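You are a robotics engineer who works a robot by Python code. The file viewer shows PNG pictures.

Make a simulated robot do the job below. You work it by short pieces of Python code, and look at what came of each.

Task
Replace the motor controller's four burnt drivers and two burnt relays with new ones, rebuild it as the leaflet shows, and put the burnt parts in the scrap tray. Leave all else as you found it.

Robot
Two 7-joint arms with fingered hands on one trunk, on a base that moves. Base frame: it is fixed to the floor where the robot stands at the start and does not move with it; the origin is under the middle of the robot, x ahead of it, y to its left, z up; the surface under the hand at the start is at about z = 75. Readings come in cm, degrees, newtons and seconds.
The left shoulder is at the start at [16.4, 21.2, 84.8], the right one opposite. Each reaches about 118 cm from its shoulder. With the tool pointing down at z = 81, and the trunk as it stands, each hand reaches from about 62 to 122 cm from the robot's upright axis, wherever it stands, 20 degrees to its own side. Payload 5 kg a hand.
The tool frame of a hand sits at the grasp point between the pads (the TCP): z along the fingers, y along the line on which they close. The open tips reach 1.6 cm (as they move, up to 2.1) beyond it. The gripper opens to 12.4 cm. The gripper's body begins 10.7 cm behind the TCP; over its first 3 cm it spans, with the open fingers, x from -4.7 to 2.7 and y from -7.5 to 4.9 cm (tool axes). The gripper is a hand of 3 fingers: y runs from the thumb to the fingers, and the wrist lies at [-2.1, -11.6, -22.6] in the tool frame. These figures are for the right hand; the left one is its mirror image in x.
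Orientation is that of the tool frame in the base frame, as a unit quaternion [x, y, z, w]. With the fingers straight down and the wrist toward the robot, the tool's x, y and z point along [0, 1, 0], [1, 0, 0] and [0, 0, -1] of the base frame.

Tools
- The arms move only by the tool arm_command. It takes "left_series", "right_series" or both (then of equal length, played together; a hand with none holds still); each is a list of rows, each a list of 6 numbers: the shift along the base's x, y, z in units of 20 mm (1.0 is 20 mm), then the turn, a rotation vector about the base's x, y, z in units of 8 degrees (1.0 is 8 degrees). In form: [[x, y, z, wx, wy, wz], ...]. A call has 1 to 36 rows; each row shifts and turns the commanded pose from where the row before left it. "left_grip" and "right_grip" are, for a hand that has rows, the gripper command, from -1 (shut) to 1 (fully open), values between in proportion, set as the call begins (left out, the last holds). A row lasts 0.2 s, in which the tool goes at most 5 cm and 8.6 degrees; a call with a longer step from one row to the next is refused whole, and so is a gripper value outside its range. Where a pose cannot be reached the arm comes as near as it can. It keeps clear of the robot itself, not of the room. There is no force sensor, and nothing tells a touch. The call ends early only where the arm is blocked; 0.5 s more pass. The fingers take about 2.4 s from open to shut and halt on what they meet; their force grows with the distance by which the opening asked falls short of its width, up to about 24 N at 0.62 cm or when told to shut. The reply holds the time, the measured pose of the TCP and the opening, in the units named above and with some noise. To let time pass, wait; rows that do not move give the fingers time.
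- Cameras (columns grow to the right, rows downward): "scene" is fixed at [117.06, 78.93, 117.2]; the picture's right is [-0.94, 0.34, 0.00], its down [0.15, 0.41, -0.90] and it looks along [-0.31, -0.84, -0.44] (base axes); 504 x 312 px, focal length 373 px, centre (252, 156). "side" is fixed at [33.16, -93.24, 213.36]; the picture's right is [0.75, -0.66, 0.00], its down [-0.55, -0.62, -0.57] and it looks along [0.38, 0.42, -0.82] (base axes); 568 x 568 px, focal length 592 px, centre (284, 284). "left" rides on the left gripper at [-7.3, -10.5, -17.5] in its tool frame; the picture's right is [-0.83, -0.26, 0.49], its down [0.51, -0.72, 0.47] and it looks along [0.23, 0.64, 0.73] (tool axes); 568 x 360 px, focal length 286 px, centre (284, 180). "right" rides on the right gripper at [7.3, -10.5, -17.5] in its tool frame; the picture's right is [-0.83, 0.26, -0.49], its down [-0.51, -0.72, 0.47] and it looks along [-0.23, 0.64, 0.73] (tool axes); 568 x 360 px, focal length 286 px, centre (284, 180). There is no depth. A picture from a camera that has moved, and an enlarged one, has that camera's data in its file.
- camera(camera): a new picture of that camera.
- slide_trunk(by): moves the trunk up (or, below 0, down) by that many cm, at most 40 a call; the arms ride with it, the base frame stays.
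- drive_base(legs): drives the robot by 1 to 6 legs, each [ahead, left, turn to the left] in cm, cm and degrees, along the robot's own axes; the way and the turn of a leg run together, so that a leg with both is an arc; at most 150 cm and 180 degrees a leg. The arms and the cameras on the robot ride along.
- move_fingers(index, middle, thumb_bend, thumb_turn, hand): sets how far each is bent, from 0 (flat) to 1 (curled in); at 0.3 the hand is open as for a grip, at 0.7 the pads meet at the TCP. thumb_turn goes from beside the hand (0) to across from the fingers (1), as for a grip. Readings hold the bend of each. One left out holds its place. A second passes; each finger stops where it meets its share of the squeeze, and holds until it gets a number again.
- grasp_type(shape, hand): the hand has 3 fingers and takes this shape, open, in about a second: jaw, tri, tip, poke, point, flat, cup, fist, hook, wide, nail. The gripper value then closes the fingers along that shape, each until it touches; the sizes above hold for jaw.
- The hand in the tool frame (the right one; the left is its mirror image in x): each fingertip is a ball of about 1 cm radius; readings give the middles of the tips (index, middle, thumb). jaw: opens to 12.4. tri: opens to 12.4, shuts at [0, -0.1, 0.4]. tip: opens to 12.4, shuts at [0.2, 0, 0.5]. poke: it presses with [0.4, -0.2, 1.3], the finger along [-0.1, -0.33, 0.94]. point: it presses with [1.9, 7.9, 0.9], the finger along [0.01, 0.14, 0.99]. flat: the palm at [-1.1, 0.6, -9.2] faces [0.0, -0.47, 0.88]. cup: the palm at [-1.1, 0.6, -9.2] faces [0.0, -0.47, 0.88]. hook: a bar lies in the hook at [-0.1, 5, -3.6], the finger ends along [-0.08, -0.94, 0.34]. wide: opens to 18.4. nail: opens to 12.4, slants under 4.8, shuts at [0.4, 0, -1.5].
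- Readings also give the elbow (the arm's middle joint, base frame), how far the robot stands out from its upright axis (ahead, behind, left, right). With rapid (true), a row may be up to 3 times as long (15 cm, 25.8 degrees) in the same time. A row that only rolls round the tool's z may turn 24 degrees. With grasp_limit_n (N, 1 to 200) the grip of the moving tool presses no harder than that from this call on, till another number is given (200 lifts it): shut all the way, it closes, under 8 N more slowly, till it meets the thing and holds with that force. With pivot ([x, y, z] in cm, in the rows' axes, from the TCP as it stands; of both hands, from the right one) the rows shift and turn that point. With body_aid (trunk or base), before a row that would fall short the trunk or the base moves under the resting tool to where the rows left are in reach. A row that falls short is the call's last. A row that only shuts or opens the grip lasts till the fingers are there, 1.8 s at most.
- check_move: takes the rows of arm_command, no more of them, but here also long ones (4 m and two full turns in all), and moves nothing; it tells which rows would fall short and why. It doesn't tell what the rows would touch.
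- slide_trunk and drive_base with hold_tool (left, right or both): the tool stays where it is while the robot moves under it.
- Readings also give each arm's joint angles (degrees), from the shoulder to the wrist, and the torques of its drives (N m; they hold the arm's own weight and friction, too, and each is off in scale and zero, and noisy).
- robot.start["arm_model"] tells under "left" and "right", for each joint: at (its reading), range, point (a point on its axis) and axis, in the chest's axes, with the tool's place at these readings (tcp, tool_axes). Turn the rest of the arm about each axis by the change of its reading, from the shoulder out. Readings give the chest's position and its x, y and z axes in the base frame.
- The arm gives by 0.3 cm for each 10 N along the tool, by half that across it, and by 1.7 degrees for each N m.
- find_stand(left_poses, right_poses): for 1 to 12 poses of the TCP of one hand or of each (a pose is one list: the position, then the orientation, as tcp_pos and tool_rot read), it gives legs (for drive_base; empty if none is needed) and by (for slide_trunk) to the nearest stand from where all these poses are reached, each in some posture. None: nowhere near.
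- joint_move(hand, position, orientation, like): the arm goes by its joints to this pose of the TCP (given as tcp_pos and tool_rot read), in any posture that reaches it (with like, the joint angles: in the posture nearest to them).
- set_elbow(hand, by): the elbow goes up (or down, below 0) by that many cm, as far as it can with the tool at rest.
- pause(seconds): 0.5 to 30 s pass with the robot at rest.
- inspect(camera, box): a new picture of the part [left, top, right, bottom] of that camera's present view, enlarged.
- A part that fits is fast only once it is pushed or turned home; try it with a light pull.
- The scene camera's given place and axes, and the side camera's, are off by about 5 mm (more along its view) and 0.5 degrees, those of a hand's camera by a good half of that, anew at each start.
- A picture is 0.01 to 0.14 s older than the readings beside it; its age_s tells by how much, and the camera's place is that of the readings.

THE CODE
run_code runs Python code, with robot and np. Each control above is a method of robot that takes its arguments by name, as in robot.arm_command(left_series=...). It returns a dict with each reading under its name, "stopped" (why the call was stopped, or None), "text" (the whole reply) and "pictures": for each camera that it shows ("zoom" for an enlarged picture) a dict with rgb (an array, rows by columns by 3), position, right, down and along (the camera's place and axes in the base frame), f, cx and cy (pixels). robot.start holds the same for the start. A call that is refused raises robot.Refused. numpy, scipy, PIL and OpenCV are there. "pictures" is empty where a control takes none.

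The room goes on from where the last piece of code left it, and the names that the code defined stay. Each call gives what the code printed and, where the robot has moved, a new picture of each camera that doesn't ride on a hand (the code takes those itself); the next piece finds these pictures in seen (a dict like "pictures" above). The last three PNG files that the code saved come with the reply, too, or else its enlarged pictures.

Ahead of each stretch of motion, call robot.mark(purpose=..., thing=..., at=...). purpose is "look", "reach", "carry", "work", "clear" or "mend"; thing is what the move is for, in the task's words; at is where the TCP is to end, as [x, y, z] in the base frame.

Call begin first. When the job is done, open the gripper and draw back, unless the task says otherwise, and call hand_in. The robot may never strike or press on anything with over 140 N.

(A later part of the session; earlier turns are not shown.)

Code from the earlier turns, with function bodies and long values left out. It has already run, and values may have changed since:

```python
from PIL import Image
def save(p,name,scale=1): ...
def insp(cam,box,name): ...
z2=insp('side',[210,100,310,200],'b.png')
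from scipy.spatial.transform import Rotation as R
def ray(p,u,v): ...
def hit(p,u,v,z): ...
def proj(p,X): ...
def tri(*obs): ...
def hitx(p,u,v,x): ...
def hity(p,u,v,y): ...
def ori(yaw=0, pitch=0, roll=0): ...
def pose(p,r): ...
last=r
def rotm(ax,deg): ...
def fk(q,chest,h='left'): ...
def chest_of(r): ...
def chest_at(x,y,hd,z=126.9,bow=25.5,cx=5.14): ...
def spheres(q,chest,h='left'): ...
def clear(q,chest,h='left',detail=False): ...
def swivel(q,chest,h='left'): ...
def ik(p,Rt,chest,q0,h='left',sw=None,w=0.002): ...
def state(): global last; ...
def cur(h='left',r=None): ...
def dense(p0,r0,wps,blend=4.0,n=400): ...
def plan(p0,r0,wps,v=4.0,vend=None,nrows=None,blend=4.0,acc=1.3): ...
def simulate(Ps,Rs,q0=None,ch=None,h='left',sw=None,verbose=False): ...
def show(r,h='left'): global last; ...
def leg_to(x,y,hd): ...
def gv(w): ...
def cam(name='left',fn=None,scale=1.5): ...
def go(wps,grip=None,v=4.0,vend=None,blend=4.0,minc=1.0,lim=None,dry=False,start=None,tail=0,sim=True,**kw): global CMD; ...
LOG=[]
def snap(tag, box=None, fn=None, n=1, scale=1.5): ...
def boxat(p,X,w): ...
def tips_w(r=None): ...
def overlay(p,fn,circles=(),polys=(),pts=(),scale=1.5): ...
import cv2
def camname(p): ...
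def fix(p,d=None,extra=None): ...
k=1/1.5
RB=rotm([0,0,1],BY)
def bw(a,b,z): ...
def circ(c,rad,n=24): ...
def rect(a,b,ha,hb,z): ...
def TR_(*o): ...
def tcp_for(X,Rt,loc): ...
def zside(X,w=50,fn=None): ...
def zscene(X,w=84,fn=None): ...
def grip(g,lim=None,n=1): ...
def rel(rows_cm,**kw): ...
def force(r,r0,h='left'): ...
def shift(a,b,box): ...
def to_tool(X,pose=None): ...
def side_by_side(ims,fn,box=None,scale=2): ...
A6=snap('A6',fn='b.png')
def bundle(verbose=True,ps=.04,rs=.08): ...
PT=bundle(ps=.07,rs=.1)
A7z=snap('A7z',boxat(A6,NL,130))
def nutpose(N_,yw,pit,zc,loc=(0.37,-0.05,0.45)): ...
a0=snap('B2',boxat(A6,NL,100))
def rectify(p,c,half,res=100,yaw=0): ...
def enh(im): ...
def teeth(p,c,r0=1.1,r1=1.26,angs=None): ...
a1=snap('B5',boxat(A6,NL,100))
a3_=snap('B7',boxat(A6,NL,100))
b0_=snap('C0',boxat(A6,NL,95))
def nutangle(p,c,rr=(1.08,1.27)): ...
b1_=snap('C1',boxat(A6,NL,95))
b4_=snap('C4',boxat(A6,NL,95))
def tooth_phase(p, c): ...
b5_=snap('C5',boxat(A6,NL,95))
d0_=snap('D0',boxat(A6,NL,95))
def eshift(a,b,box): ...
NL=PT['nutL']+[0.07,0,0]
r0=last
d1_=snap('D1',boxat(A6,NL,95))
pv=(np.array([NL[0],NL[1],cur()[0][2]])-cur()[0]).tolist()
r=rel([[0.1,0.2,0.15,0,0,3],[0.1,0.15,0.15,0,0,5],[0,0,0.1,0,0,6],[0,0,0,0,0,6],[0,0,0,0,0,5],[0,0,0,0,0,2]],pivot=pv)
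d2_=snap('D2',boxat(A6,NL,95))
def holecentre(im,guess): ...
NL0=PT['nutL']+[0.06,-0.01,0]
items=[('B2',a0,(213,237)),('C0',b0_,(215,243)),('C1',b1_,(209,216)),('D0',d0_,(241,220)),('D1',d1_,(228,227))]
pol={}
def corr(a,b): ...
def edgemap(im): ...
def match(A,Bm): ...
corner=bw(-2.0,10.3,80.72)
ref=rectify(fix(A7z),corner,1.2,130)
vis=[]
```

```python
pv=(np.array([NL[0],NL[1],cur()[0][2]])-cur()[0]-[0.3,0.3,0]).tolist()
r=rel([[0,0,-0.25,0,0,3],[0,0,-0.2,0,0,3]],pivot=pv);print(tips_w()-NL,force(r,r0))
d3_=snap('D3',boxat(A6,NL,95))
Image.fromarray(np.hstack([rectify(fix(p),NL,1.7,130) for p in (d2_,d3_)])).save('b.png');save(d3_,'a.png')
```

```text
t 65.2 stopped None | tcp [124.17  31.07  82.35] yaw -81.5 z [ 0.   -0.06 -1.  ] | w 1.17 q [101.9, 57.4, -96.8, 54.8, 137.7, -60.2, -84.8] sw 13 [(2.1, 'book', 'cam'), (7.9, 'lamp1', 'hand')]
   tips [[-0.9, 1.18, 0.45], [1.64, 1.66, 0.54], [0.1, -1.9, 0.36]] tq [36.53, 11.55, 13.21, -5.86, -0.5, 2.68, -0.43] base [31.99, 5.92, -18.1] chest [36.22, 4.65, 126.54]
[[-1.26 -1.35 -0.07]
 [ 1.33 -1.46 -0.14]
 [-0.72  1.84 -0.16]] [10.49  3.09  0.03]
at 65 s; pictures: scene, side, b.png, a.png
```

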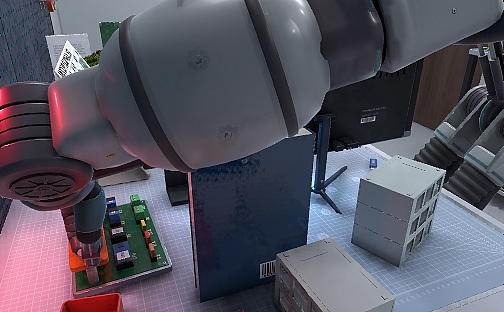

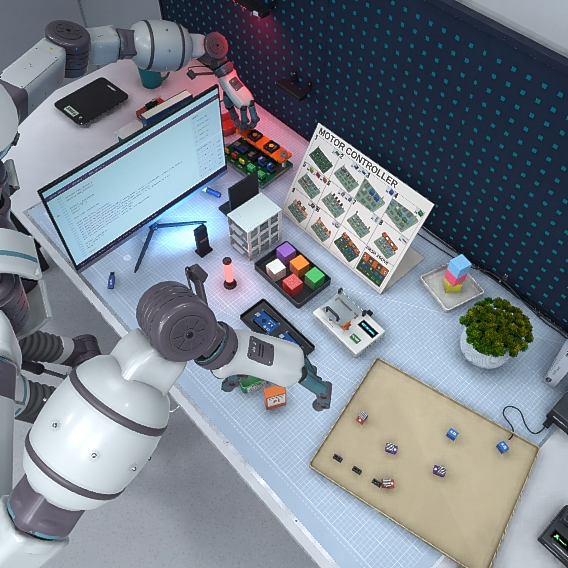

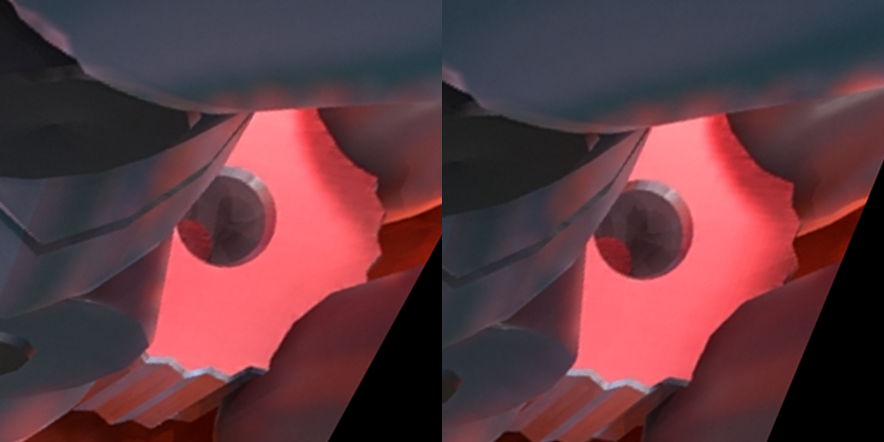

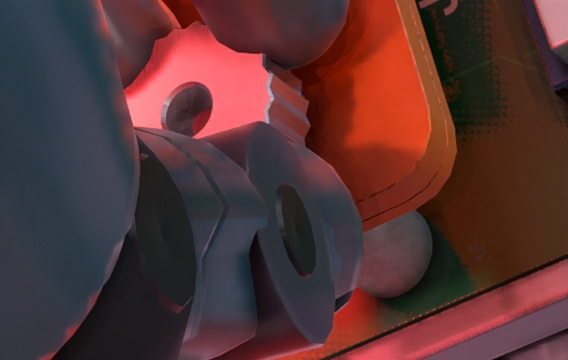

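```python
robot.mark(purpose='reach',thing="motor controller's left nut",at=nutpose(NL,-88,3,81.3)[0].tolist())
r=grip(gv(2.7));r0=last
NL=PT['nutL']+[0.0,0,0]
r=go([nutpose(NL,-88,2,81.3,(0.33,0.12,0.45))],v=1.2,vend=0.3);print(CMD[0],tips_w()-NL,force(r,r0))
e0_=snap('E0',boxat(A6,NL,110),'a.png');sb11=zside(NL,40,'b.png');c11=zscene(NL,70,'c.png')
```

```text
t 66.8 stopped None | tcp [124.62  31.52  82.3 ] yaw -80.9 z [ 0.01 -0.06 -1.  ] | w 3.03 q [101.8, 57.3, -96.7, 54.2, 137.8, -60.1, -84.8] sw 13 [(2.4, 'book', 'cam'), (7.6, 'lamp1', 'hand')]
   tips [[-0.91, 2.45, 0.42], [1.56, 2.42, 0.44], [-0.06, -2.5, 0.3]] tq [33.21, 7.7, 12.13, -0.09, 0.75, -0.29, 0.15] base [32.0, 5.91, -18.1] chest [36.4, 4.55, 126.6]
plan 4 rows; min clearance ((2.7, 'book', 'cam'), 1, 0.0) ik err 0.0 q end [102.  55. -97.  50. 137. -66. -91.]
t 67.9 stopped None | tcp [124.41  31.18  82.22] yaw -87.6 z [ 0.   -0.05 -1.  ] | w 3.0 q [101.5, 54.9, -95.8, 50.4, 137.1, -65.8, -90.2] sw 13 [(3.5, 'book', 'cam'), (7.6, 'lamp2', 'wrist')]
   tips [[-0.84, 2.27, 0.49], [1.6, 2.18, 0.29], [-0.06, -2.5, 0.3]] tq [26.37, 6.03, 6.58, 0.74, -0.57, -0.9, 0.02] base [32.0, 5.92, -18.1] chest [36.35, 4.52, 126.61]
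[124.31  31.22  81.75] [[-0.98 -2.24 -0.2 ]
 [ 1.46 -2.04 -0.01]
 [-0.4   2.56 -0.24]] [-2.8   0.14 -9.87]
at 68 s; pictures: scene, side, a.png, b.png, c.png
```

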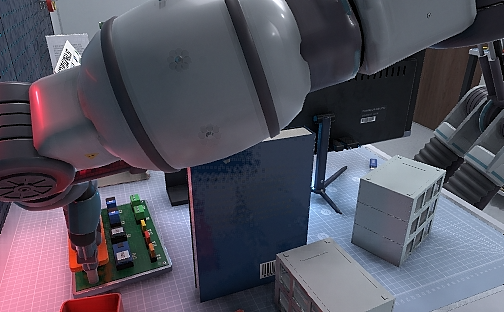

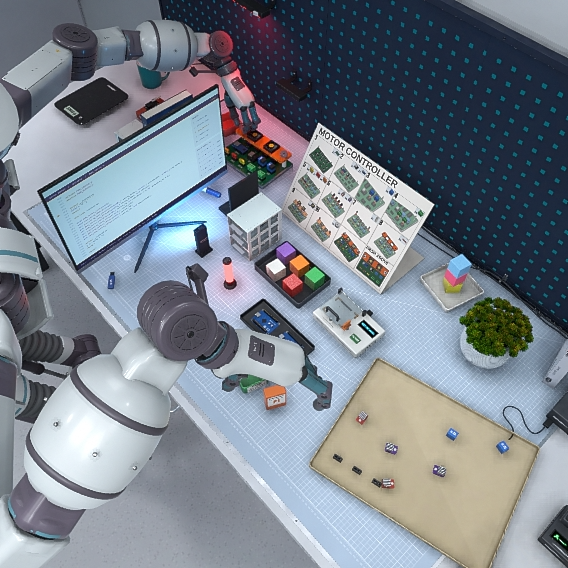

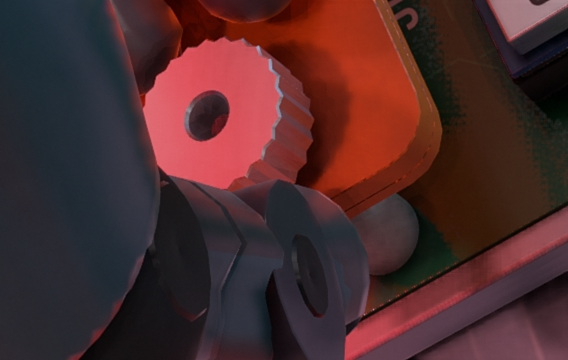

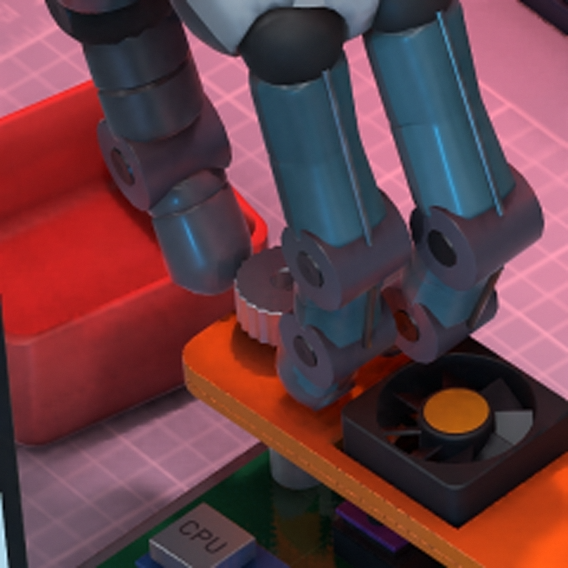

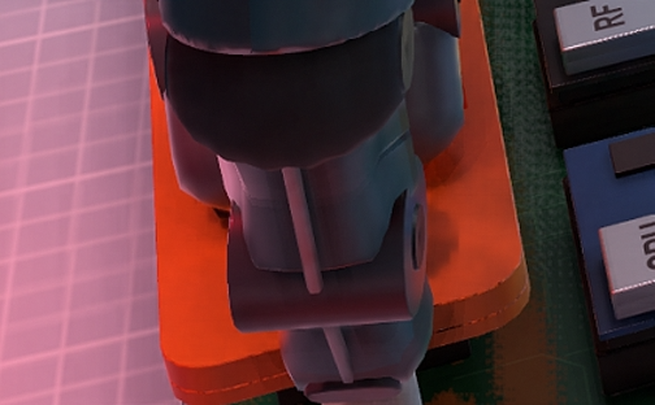

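```python
p,Rt=cur();T=tips_w();pv=((T[0]+T[1])/2-p-[0,0,1.0]).tolist();ax=Rt.apply([1,0,0])*-9.0
robot.mark(purpose='work',thing="motor controller's left nut",at=[124.3,31.4,84])
rows=[[0,0.0,0.1,*(ax/3)],[0,0.0,0.1,*(ax/3)],[0,0.0,0.1,*(ax/3)]]
q,e=ik(p+[0,0.3,-0.3],R.from_rotvec(np.radians(ax))*Rt,chest_of(last),last['left_joint angles'],sw=13);print(clear(q,chest_of(last),detail=True),e)
r=rel(rows,pivot=pv);print(tips_w()-NL,force(r,r0))
r=grip(-1,lim=200,n=3);print(tips_w()-NL,force(r,r0));r1=last
e1_=snap('E1',boxat(A6,NL,110),'a.png');sb12=zside(NL,40,'b.png')
```

```text
[(5.1, 'book', 'cam'), (8.4, 'lamp1', 'hand'), (9.3, 'lamp2', 'wrist')] 3.0918376072155444e-06
t 69.0 stopped None | tcp [124.18  31.42  81.82] yaw -88.1 z [ 0.01 -0.19 -0.98] | w 2.94 q [96.7, 54.8, -90.2, 46.2, 144.4, -69.2, -97.6] sw 11 [(4.7, 'book', 'cam'), (8.6, 'lamp1', 'hand')]
   tips [[-0.86, 2.36, 0.53], [1.51, 2.39, 0.46], [-0.06, -2.5, 0.3]] tq [30.44, 9.71, 10.14, -0.53, 0.27, -0.33, 0.06] base [32.0, 5.91, -18.1] chest [36.36, 4.54, 126.6]
[[-1.24 -2.13 -0.29]
 [ 1.13 -2.06 -0.2 ]
 [-0.6   2.71 -1.  ]] [-0.71  1.43 -2.31]
t 70.3 stopped None | tcp [124.24  31.26  82.08] yaw -88.1 z [ 0.01 -0.19 -0.98] | w 1.02 q [97.0, 54.9, -90.2, 46.3, 144.3, -69.2, -97.2] sw 11 [(4.8, 'book', 'cam'), (8.3, 'lamp1', 'hand')]
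   tips [[-0.89, 1.62, 0.64], [1.56, 1.92, 0.63], [-0.08, -2.19, 0.47]] tq [27.11, 7.44, 6.47, 1.16, -0.68, -0.02, -0.21] base [32.0, 5.92, -18.1] chest [36.37, 4.62, 126.54]
[[-1.23 -1.58 -0.28]
 [ 1.23 -1.79 -0.21]
 [-0.55  2.22 -0.84]] [ -0.2   -0.34 -10.08]
at 70 s; pictures: scene, side, a.png, b.png
```

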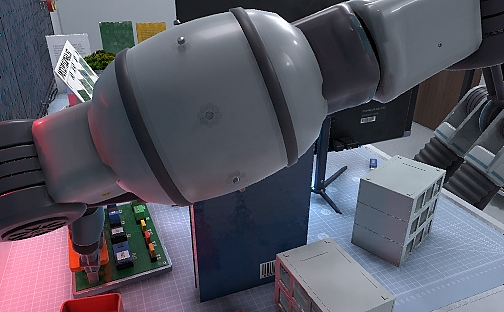

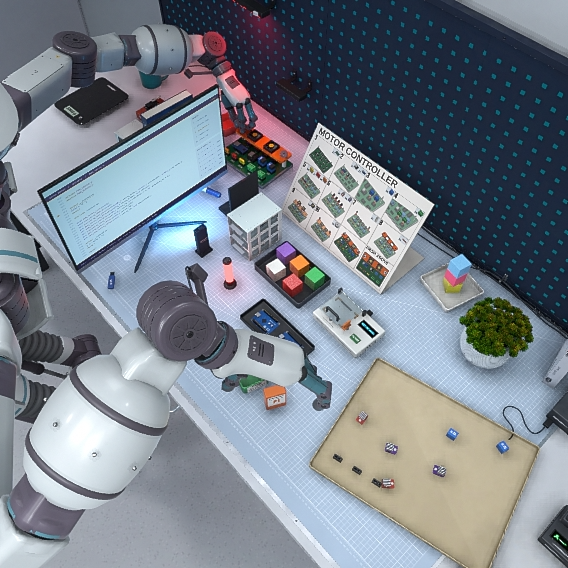

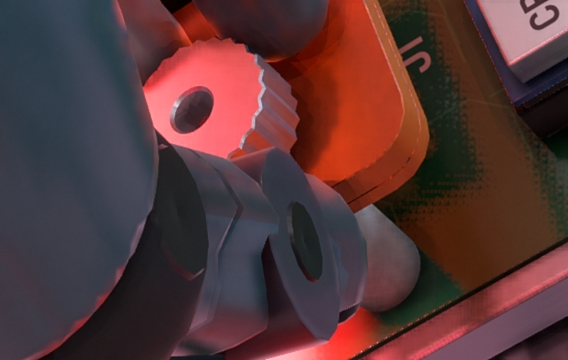

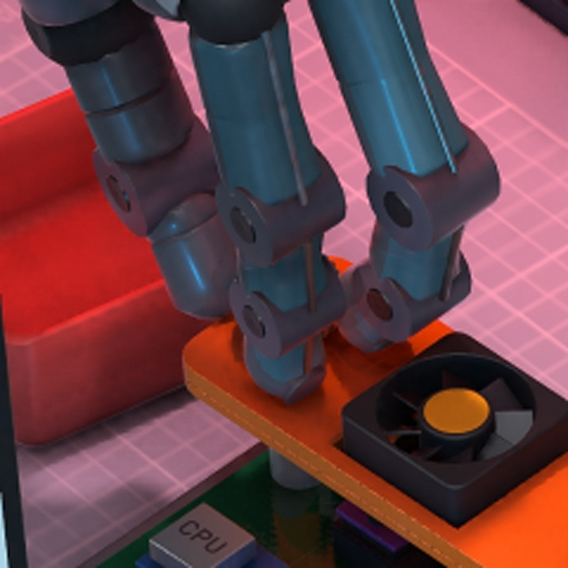

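```python
r=rel([[0,0,0.3],[0,0,0.3],[0,0,0.2],[0,0,0]],left_grip=-1);print(tips_w()-NL,force(r,r0))
e2_=snap('E2',boxat(A6,NL,110),'a.png');sb13=zside(NL,40,'b.png')
```

```text
t 71.6 stopped None | tcp [124.05  31.39  82.3 ] yaw -88.2 z [ 0.01 -0.18 -0.98] | w 0.48 q [95.8, 55.1, -87.6, 46.9, 141.3, -69.7, -95.8] sw 9 [(4.7, 'book', 'cam'), (8.6, 'lamp1', 'hand')]
   tips [[-0.58, 1.42, 0.62], [1.57, 2.08, 0.55], [0.36, -1.95, 0.49]] tq [38.76, 9.16, 14.17, 0.09, 1.97, 1.44, 0.05] base [31.98, 5.92, -18.1] chest [36.27, 4.68, 126.85]
[[-1.13 -1.24 -0.1 ]
 [ 1.04 -1.8   0.08]
 [-0.29  2.13 -0.57]] [ 6.85 -1.35  4.12]
at 72 s; pictures: scene, side, a.png, b.png
```

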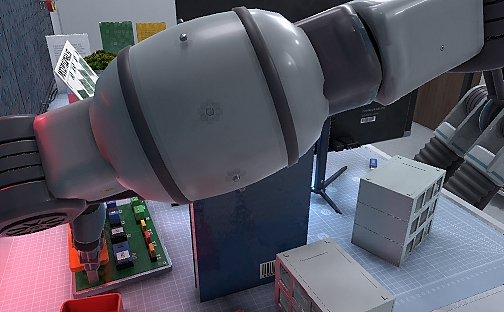

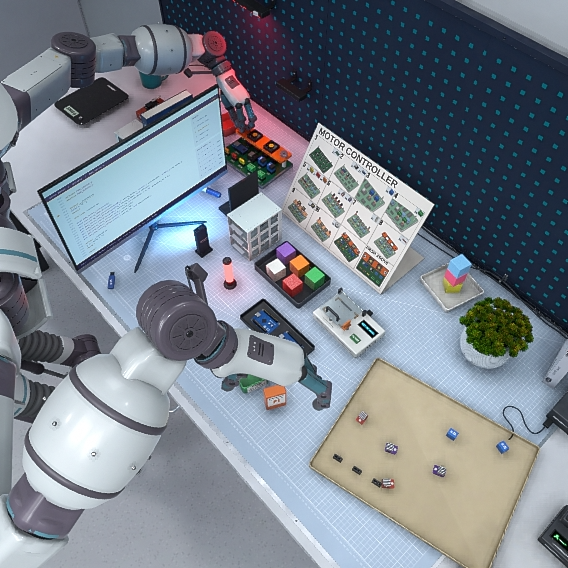

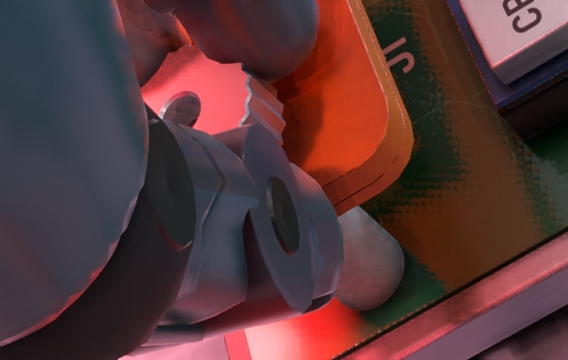

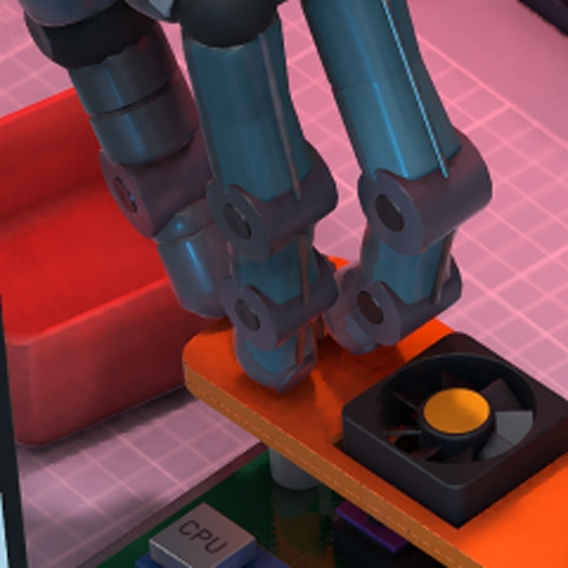

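```python
r=rel([[0,0,0.3],[0,0,0.3]]);print(tips_w()-NL,force(r,r0))
e3_=snap('E3',boxat(A6,NL,110),'a.png');sb14=zside(NL,40,'b.png')
print('fan',shift(sb13,sb14,(400,380,550,510)),'cpu',shift(sb13,sb14,(140,490,260,568)))
```

```text
t 72.3 stopped None | tcp [123.82  31.43  82.31] yaw -88.1 z [ 0.   -0.17 -0.98] | w 0.47 q [96.0, 55.2, -87.6, 47.4, 140.8, -69.7, -95.2] sw 9 [(4.6, 'book', 'cam'), (8.5, 'lamp1', 'hand')]
   tips [[-0.61, 1.39, 0.73], [1.57, 2.08, 0.55], [0.2, -1.74, 0.53]] tq [44.21, 11.92, 16.83, -0.83, 2.97, 1.46, -0.08] base [32.0, 5.92, -18.1] chest [36.48, 4.71, 126.59]
[[-1.39 -1.18 -0.21]
 [ 0.81 -1.76  0.08]
 [-0.68  1.96 -0.56]] [ 7.84  0.18 11.87]
fan [0.   0.48] cpu [-0.01  0.03]
at 72 s; pictures: scene, side, a.png, b.png
```

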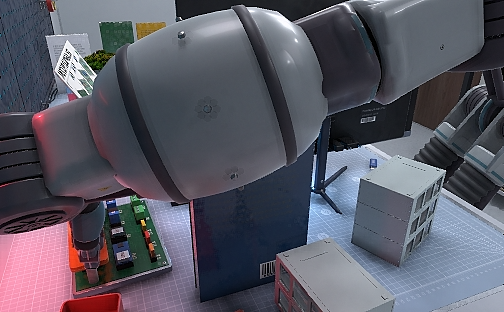

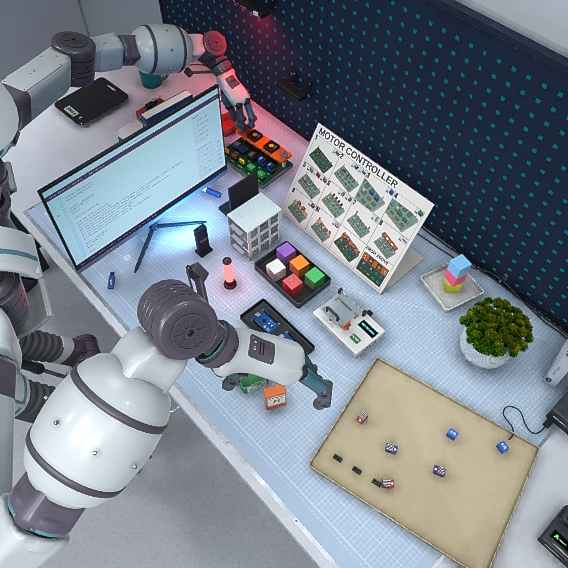

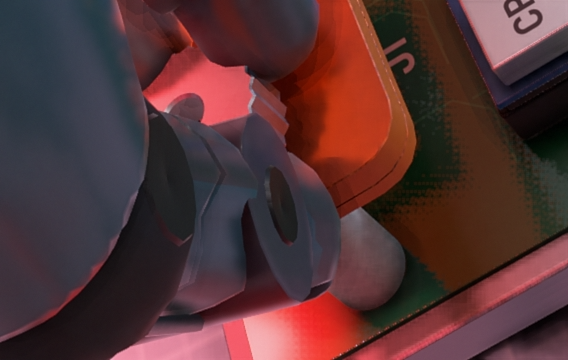

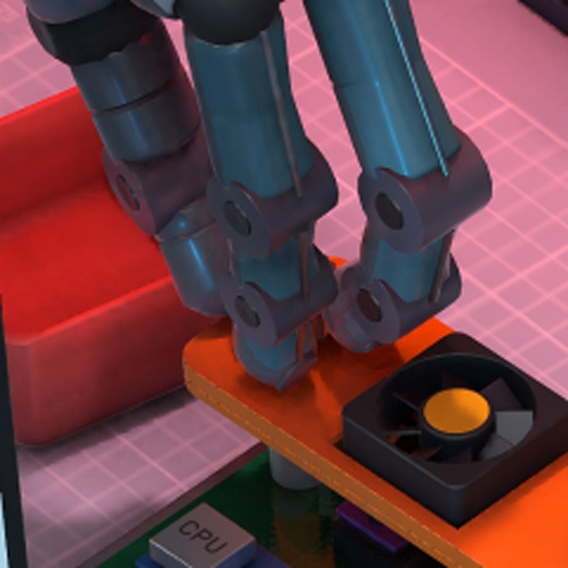

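```python
r=rel([[-0.12,0,0.15],[-0.12,0,0.15]]);print(tips_w()-NL,force(r,r0))
e4_=snap('E4',boxat(A6,NL,110),'a.png');sb15=zside(NL,40,'b.png')
print('fan',shift(sb13,sb15,(400,380,550,510)),'cpu',shift(sb13,sb15,(140,490,260,568)))
```

```text
t 72.9 stopped None | tcp [123.9   31.42  82.43] yaw -88.3 z [ 0.   -0.17 -0.98] | w 0.47 q [95.9, 55.7, -87.4, 48.2, 140.8, -69.4, -95.0] sw 8 [(4.5, 'book', 'cam'), (8.7, 'lamp1', 'hand')]
   tips [[-0.65, 1.26, 0.66], [1.57, 2.08, 0.55], [0.32, -1.68, 0.48]] tq [44.69, 12.78, 18.46, 0.26, 3.04, 0.35, 0.25] base [32.0, 5.92, -18.1] chest [36.48, 4.63, 126.58]
[[-1.36 -1.06 -0.04]
 [ 0.89 -1.78  0.2 ]
 [-0.47  1.9  -0.38]] [ 3.64  1.03 15.17]
fan [-0.    0.48] cpu [0.16 0.02]
at 73 s; pictures: scene, side, a.png, b.png
```

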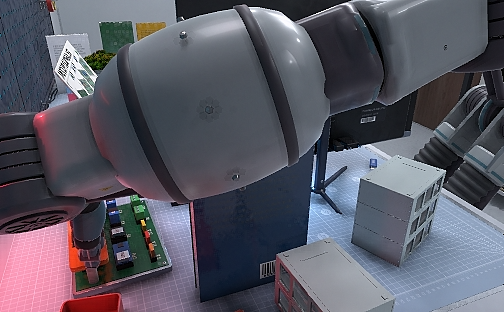

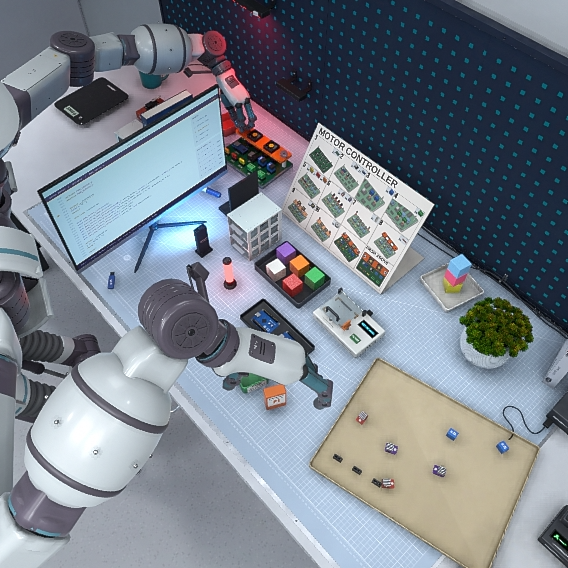

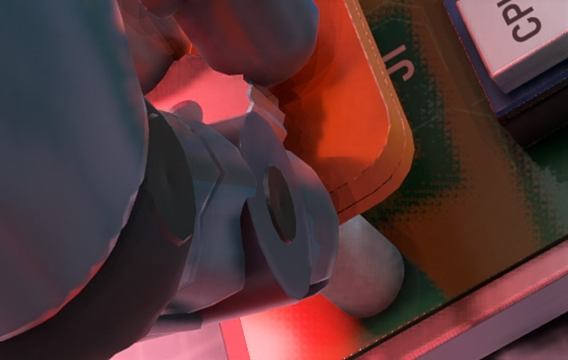

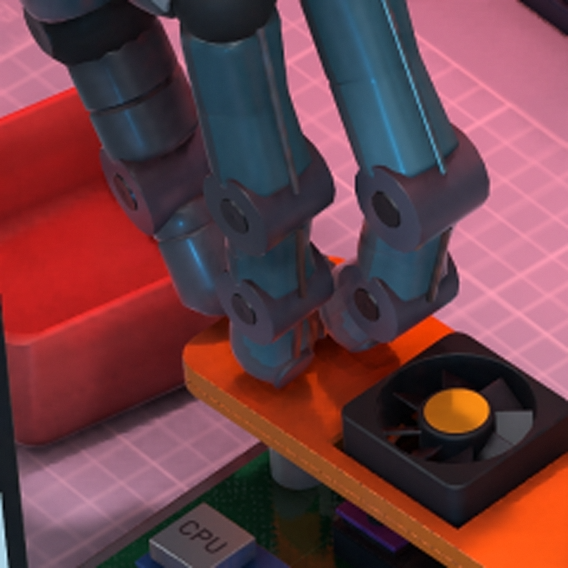

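```python
r=rel([[0,0,0.15],[0,0,0.15]]);print(tips_w()-NL,force(r,r0))
e5_=snap('E5',boxat(A6,NL,110),'a.png');sb16=zside(NL,40,'b.png')
print('fan',shift(sb13,sb16,(400,380,550,510)),'cpu',shift(sb13,sb16,(140,490,260,568)))
```

```text
t 73.6 stopped None | tcp [123.78  31.41  83.45] yaw -88.2 z [ 0.01 -0.19 -0.98] | w 0.3 q [96.1, 56.1, -87.0, 48.5, 141.1, -69.8, -94.7] sw 8 [(4.7, 'book', 'cam'), (8.6, 'lamp1', 'hand')]
   tips [[-0.98, 0.57, 0.43], [1.57, 1.64, 0.41], [-0.39, -0.82, 0.25]] tq [36.63, 10.71, 13.91, -0.06, 1.38, 0.73, 0.0] base [32.0, 5.92, -18.1] chest [36.34, 4.78, 126.63]
[[-1.82 -0.36  1.09]
 [ 0.76 -1.33  1.31]
 [-1.28  1.06  1.01]] [4.03 0.62 3.6 ]
fan [ 3.   -1.45] cpu [ 3.54 -3.4 ]
at 74 s; pictures: scene, side, a.png, b.png
```

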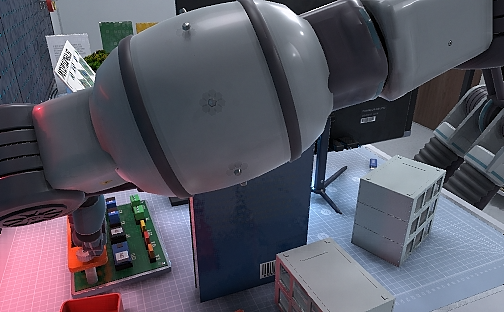

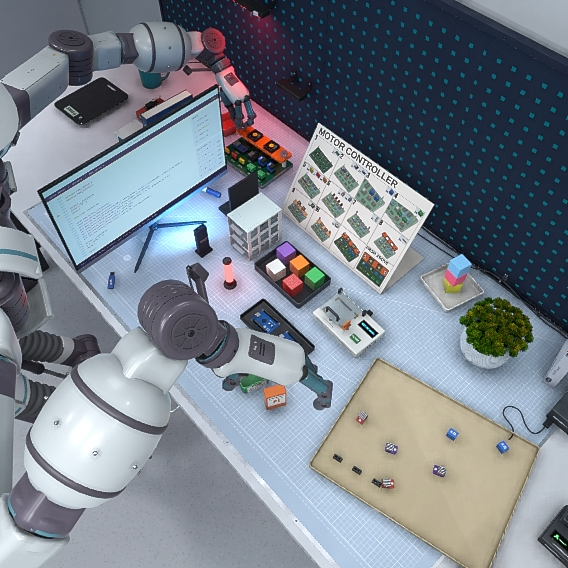

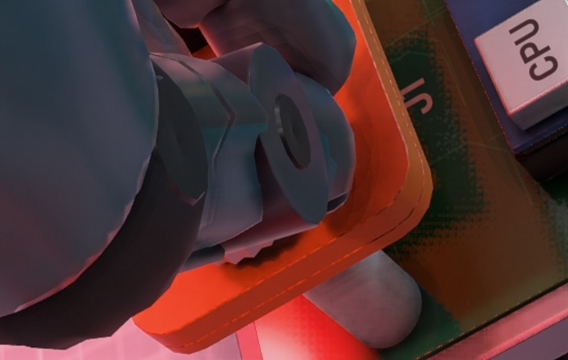

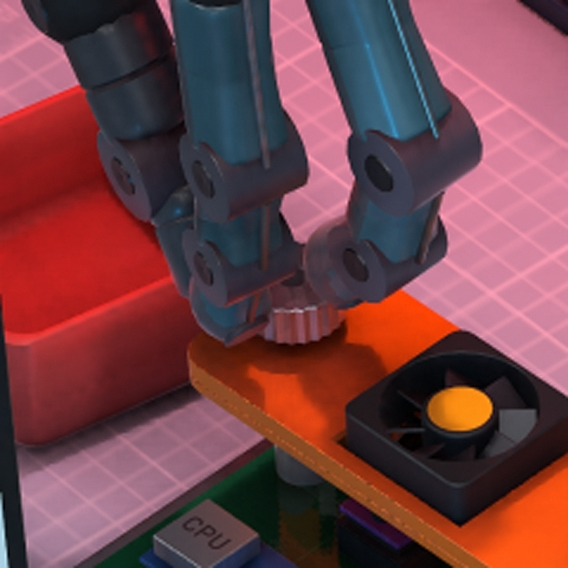

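```python
print('cpu chip',TR_((sb16,203,534),(e5_,535,45)))
zz3=robot.inspect(camera='side',box=[210,100,310,200])['pictures']['zoom']
for nm,bx in dict(termR=(255,385,335,465),fuse=(110,295,210,385),nutR=(385,275,450,335),K2=(315,350,385,425),cpu=(125,235,220,315)).items():print(nm,shift(z2,zz3,bx))
save(zz3,'a.png')
ch=chest_of(last)
for yw,pt,rl,dy in ((5,0,0,-0.6),(5,-2,0,-0.6),(5,-2,5,-0.6),(5,-2,-5,-0.6),(10,-2,0,-0.6),(5,-2,0,-1.5)):
    Rt=ori(yw,pt,rl);c=NL+[0.17,0,0]+RB@[0,dy,0];p=tcp_for([c[0],c[1],79.85],Rt,[0.25,0,0.4])
    for sw in (10,28):
        q,e=ik(p,Rt,ch,[110,60,-110,80,50,-45,80],sw=sw);print(yw,pt,rl,dy,sw,q.round(0),round(e,2),clear(q,ch,detail=True))
```

```text
cpu chip (array([120.32,  29.1 ,  78.38]), [0.04, 0.04])
termR [-0.79 -0.87]
fuse [ 0.74 -1.98]
nutR [-0.47  0.36]
K2 [-0.12 -0.29]
cpu [ 1.59 -1.82]
5 0 0 -0.6 10 [ 98.  64. -94.  85.  48. -49.  65.] 0.0 [(1.7, 'book', 'fore5'), (6.5, 'monitor', 'cam'), (7.4, 'lamp1', 'hand')]
5 0 0 -0.6 28 [ 121.   59. -128.   85.   52.  -39.   77.] 0.0 [(2.0, 'book', 'wrist'), (6.5, 'monitor', 'cam'), (7.4, 'lamp1', 'hand')]
5 -2 0 -0.6 10 [ 99.  63. -94.  84.  51. -49.  63.] 0.0 [(2.0, 'book', 'fore5'), (7.0, 'monitor', 'cam'), (7.3, 'lamp1', 'hand')]
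5 -2 0 -0.6 28 [ 121.   59. -128.   84.   57.  -39.   73.] 0.0 [(2.4, 'book', 'wrist'), (7.0, 'monitor', 'cam'), (7.3, 'lamp1', 'hand')]
5 -2 5 -0.6 10 [100.  61. -95.  84.  49. -54.  63.] 0.0 [(2.8, 'book', 'fore5'), (6.5, 'monitor', 'cam'), (6.9, 'lamp1', 'hand')]
5 -2 5 -0.6 28 [ 121.   57. -127.   84.   55.  -44.   73.] 0.0 [(3.8, 'book', 'fore5'), (6.5, 'monitor', 'cam'), (6.9, 'lamp1', 'hand')]
5 -2 -5 -0.6 10 [ 98.  64. -93.  84.  55. -45.  62.] 0.0 [(1.1, 'book', 'wrist'), (7.7, 'lamp1', 'hand'), (7.8, 'monitor', 'cam')]
5 -2 -5 -0.6 28 [ 121.   60. -128.   84.   59.  -34.   73.] 0.0 [(0.9, 'book', 'wrist'), (7.7, 'lamp1', 'hand'), (7.8, 'monitor', 'cam')]
10 -2 0 -0.6 10 [ 99.  62. -95.  84.  50. -52.  69.] 0.0 [(2.3, 'book', 'fore5'), (7.4, 'lamp1', 'hand'), (7.4, 'monitor', 'cam')]
10 -2 0 -0.6 28 [ 121.   58. -128.   84.   55.  -42.   79.] 0.0 [(3.1, 'book', 'wrist'), (7.4, 'lamp1', 'hand'), (7.4, 'monitor', 'cam')]
5 -2 0 -1.5 10 [ 99.  62. -95.  84.  51. -50.  64.] 0.0 [(2.3, 'book', 'fore5'), (6.7, 'monitor', 'cam'), (6.8, 'lamp1', 'hand')]
5 -2 0 -1.5 28 [ 121.   58. -128.   84.   57.  -39.   74.] 0.0 [(3.1, 'book', 'wrist'), (6.7, 'monitor', 'cam'), (6.8, 'lamp1', 'hand')]
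at 74 s; pictures: a.png
```

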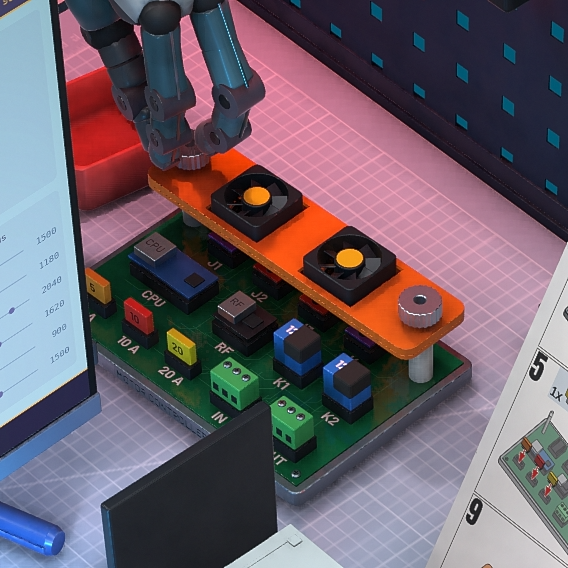

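```python
NL=PT['nutL']+[0.17,0.0,0]
RtX=ori(7,0,3)
robot.mark(purpose='mend',thing="motor controller's left nut",at=[NL[0],NL[1],82])
r=go([([124.3,30.5,88],ori(-80,3)),([124.6,30,90],ori(-40,0)),([NL[0],NL[1],86.5],RtX)],grip=1,v=3.6,blend=5)
r=robot.grasp_type(shape='tip',hand='left');show(r)
r=go([([NL[0],NL[1]+0.2,84.6],RtX)],grip=gv(3.2),v=0.5,tail=2)
T=tips_w();pl=[circ(NL,1.22),circ(NL-[0,0,1],1.22)]
f0=snap('F0',fn='a.png');c12=zscene(NL+[0,0,1.5],84);overlay(fix(c12),'c.png',circles=[(t,1.0) for t in T],polys=pl)
f1=snap('F1',boxat(f0,NL+[0,0,1],150));overlay(fix(f1),'b.png',circles=[(t,1.0) for t in T],polys=pl)
```

```text
plan 17 rows; min clearance ((4.0, 'book', 'cam'), 1, 0.0) ik err 0.0 q end [ 114.   64. -108.   89.   52.  -53.   67.]
t 77.6 stopped None | tcp [124.99  31.04  86.49] yaw 6.9 z [-0.01  0.06 -1.  ] | w 11.68 q [114.7, 64.1, -109.3, 88.6, 52.1, -52.7, 67.7] sw 15 [(5.8, 'book', 'hand'), (5.8, 'lamp1', 'hand')]
   tips [[-0.78, 6.85, 0.55], [1.61, 7.18, 0.5], [0.04, -7.2, 0.19]] tq [32.48, -0.47, 18.09, -0.16, -0.74, 0.15, 0.22] base [32.0, 5.92, -18.1] chest [36.34, 4.78, 126.62]
t 78.8 stopped None | tcp [124.98  31.05  86.5 ] yaw 6.9 z [-0.01  0.06 -1.  ] | w 11.07 q [114.7, 64.1, -109.3, 88.7, 52.1, -52.7, 67.7] sw 15 [(5.8, 'book', 'hand'), (5.8, 'lamp1', 'hand')]
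   tips [[0.1, 7.14, 0.32], [1.38, -0.41, -5.48], [0.04, -7.2, 0.19]] tq [32.12, 0.46, 17.29, 0.3, -0.67, 0.46, 0.29] base [32.0, 5.92, -18.1] chest [36.33, 4.79, 126.62]
plan 4 rows; min clearance ((4.6, 'book', 'hand'), 4, 0.0) ik err 0.0 q end [ 113.   64. -110.   88.   51.  -51.   69.]
t 80.8 stopped None | tcp [124.93  31.34  84.66] yaw 7.2 z [-0.01  0.05 -1.  ] | w 3.77 q [113.8, 63.7, -110.5, 87.9, 51.3, -50.9, 69.3] sw 16 [(4.6, 'book', 'hand'), (6.2, 'lamp1', 'hand')]
   tips [[-0.13, 2.58, 0.49], [1.28, -0.41, -5.66], [0.0, -3.06, 0.31]] tq [33.65, -0.01, 17.18, 0.67, -0.64, 0.24, 0.17] base [32.0, 5.92, -18.1] chest [36.32, 4.79, 126.64]
at 81 s; pictures: scene, side, a.png, c.png, b.png
```

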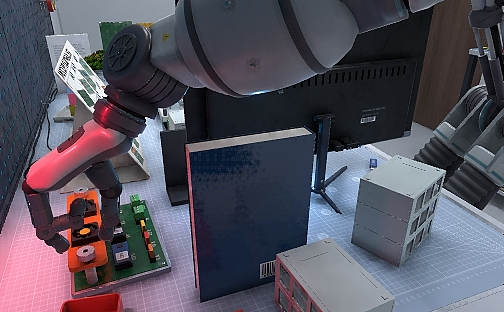

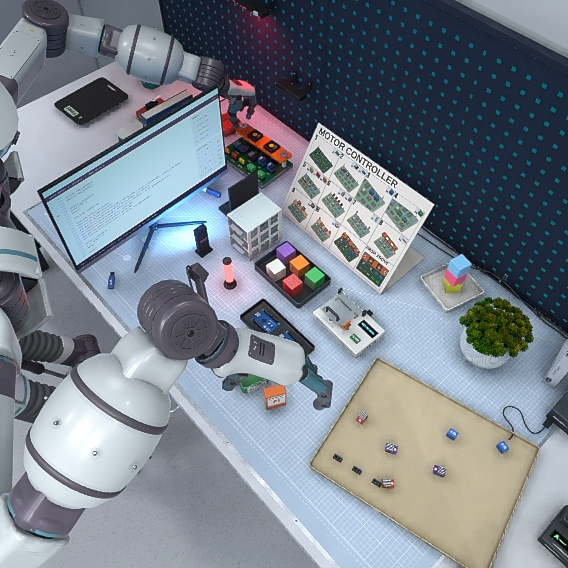

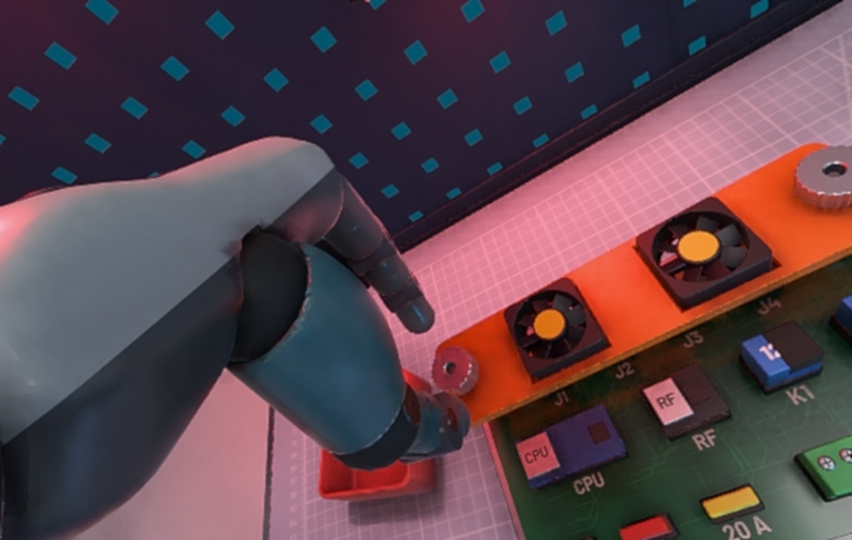

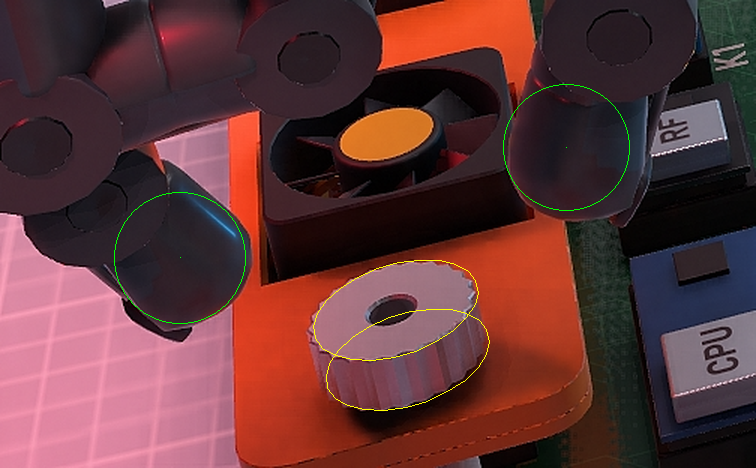

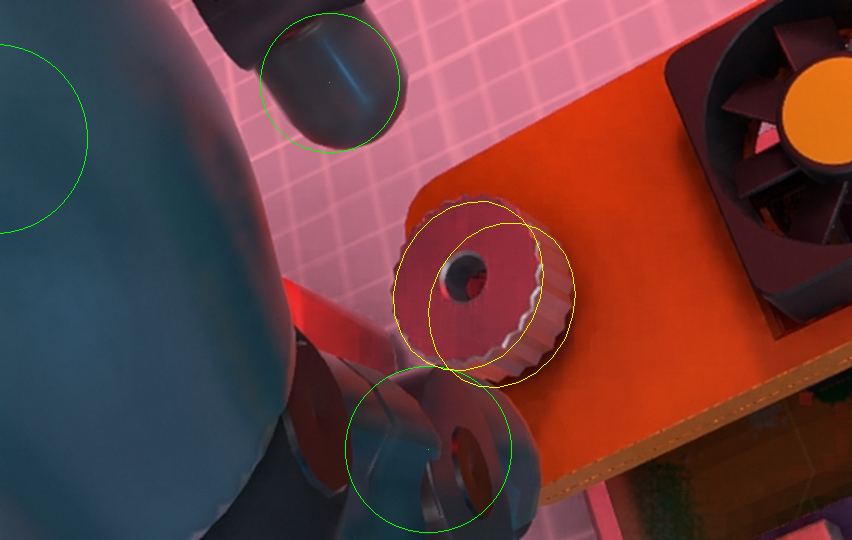

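```python
c13=zscene(NL+[0,0,5],110,'c.png');s13=zside(NL+[0,0,4],50,'b.png');f2=snap('F2',[200,280,326,360],'a.png')
for xt in (1.5,2.0,2.5,3.0):
    # middle finger's two knuckle discs, on the plane tool-x = xt
    p,Rt=cur();n=Rt.apply([1,0,0])
    out=[]
    for u,v in ((309,57),(36,146)):
        o,d=ray(fix(c12),u*k,v*k);X=o+d*((p+n*xt-o)@n)/(d@n);out.append(to_tool(X))
    print(xt,out)
```

```text
1.5 [array([ 1.5 ,  0.15, -3.25]), array([ 1.5 ,  3.83, -2.93])]
2.0 [array([ 2.  ,  0.13, -3.53]), array([ 2.  ,  3.77, -3.21])]
2.5 [array([ 2.5 ,  0.11, -3.8 ]), array([ 2.5 ,  3.72, -3.49])]
3.0 [array([ 3.  ,  0.09, -4.07]), array([ 3.  ,  3.66, -3.76])]
at 81 s; pictures: c.png, b.png, a.png
```

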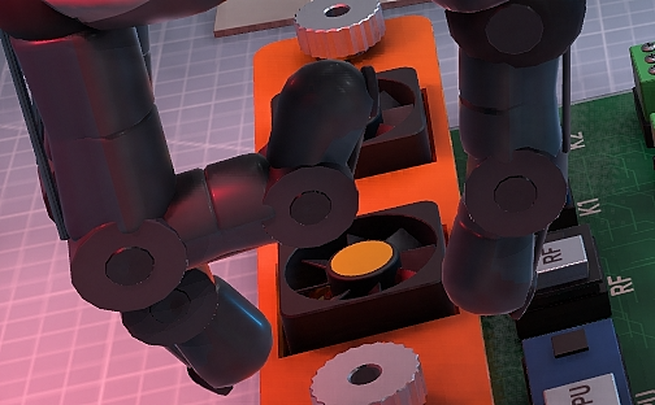

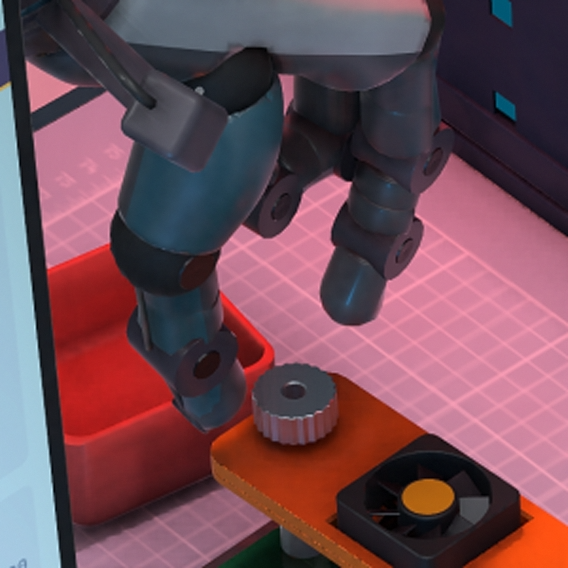

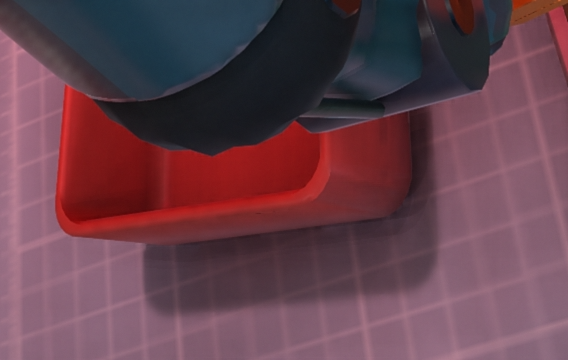

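```python
NL=np.array([124.84,31.1,82.04]);RtX=ori(5,0,3)
pB=tcp_for([NL[0],NL[1]-0.1,79.66],RtX,[-0.05,-0.1,0.4]);print(pB)
robot.mark(purpose='reach',thing="motor controller's fan bridge",at=pB.tolist())
r=go([(pB+[0,0,3.6],RtX),(pB+[0,0,2.6],RtX)],grip=gv(6.6),v=0.6,blend=0.5)
r=go([(pB,RtX)],v=1.0,vend=0.3);r0=last;print(tips_w()-NL)
g0=zscene(NL+[0,0,-1],90,'c.png');g1_=zside(NL+[0,0,-1],45,'b.png');g2_=snap('G0',boxat(f0,NL+[0,0,2.5],170),'a.png')
```

```text
[124.94  31.04  80.06]
plan 4 rows; min clearance ((4.0, 'book', 'hand'), 4, 0.0) ik err 0.0 q end [ 112.   63. -111.   87.   51.  -48.   68.]
t 82.1 stopped None | tcp [124.79  30.91  82.56] yaw 5.0 z [-0.01  0.05 -1.  ] | w 6.47 q [111.9, 63.1, -110.5, 86.7, 50.6, -48.3, 68.2] sw 17 [(3.7, 'book', 'hand'), (6.5, 'monitor', 'cam')]
   tips [[0.01, 4.2, 0.48], [1.23, -0.52, -5.66], [-0.08, -4.37, 0.29]] tq [34.24, 1.79, 17.24, 0.83, -0.68, 0.32, 0.12] base [32.0, 5.92, -18.1] chest [36.35, 4.78, 126.64]
plan 3 rows; min clearance ((2.2, 'book', 'fore5'), 3, 0.0) ik err 0.0 q end [ 110.   62. -111.   85.   49.  -46.   70.]
t 83.0 stopped None | tcp [124.97  31.15  80.16] yaw 4.9 z [-0.01  0.05 -1.  ] | w 6.47 q [110.3, 61.9, -111.5, 84.9, 49.4, -46.0, 69.9] sw 19 [(2.1, 'book', 'fore5'), (6.6, 'monitor', 'cam')]
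   tips [[0.01, 4.2, 0.48], [1.23, -0.52, -5.66], [-0.08, -4.37, 0.29]] tq [33.76, 3.25, 16.57, -0.26, -0.71, 0.32, 0.22] base [32.0, 5.92, -18.1] chest [36.31, 4.79, 126.68]
[[ 4.31  0.45 -2.36]
 [-0.47  0.94  3.84]
 [-4.22 -0.39 -2.17]]
at 83 s; pictures: scene, side, c.png, b.png, a.png
```

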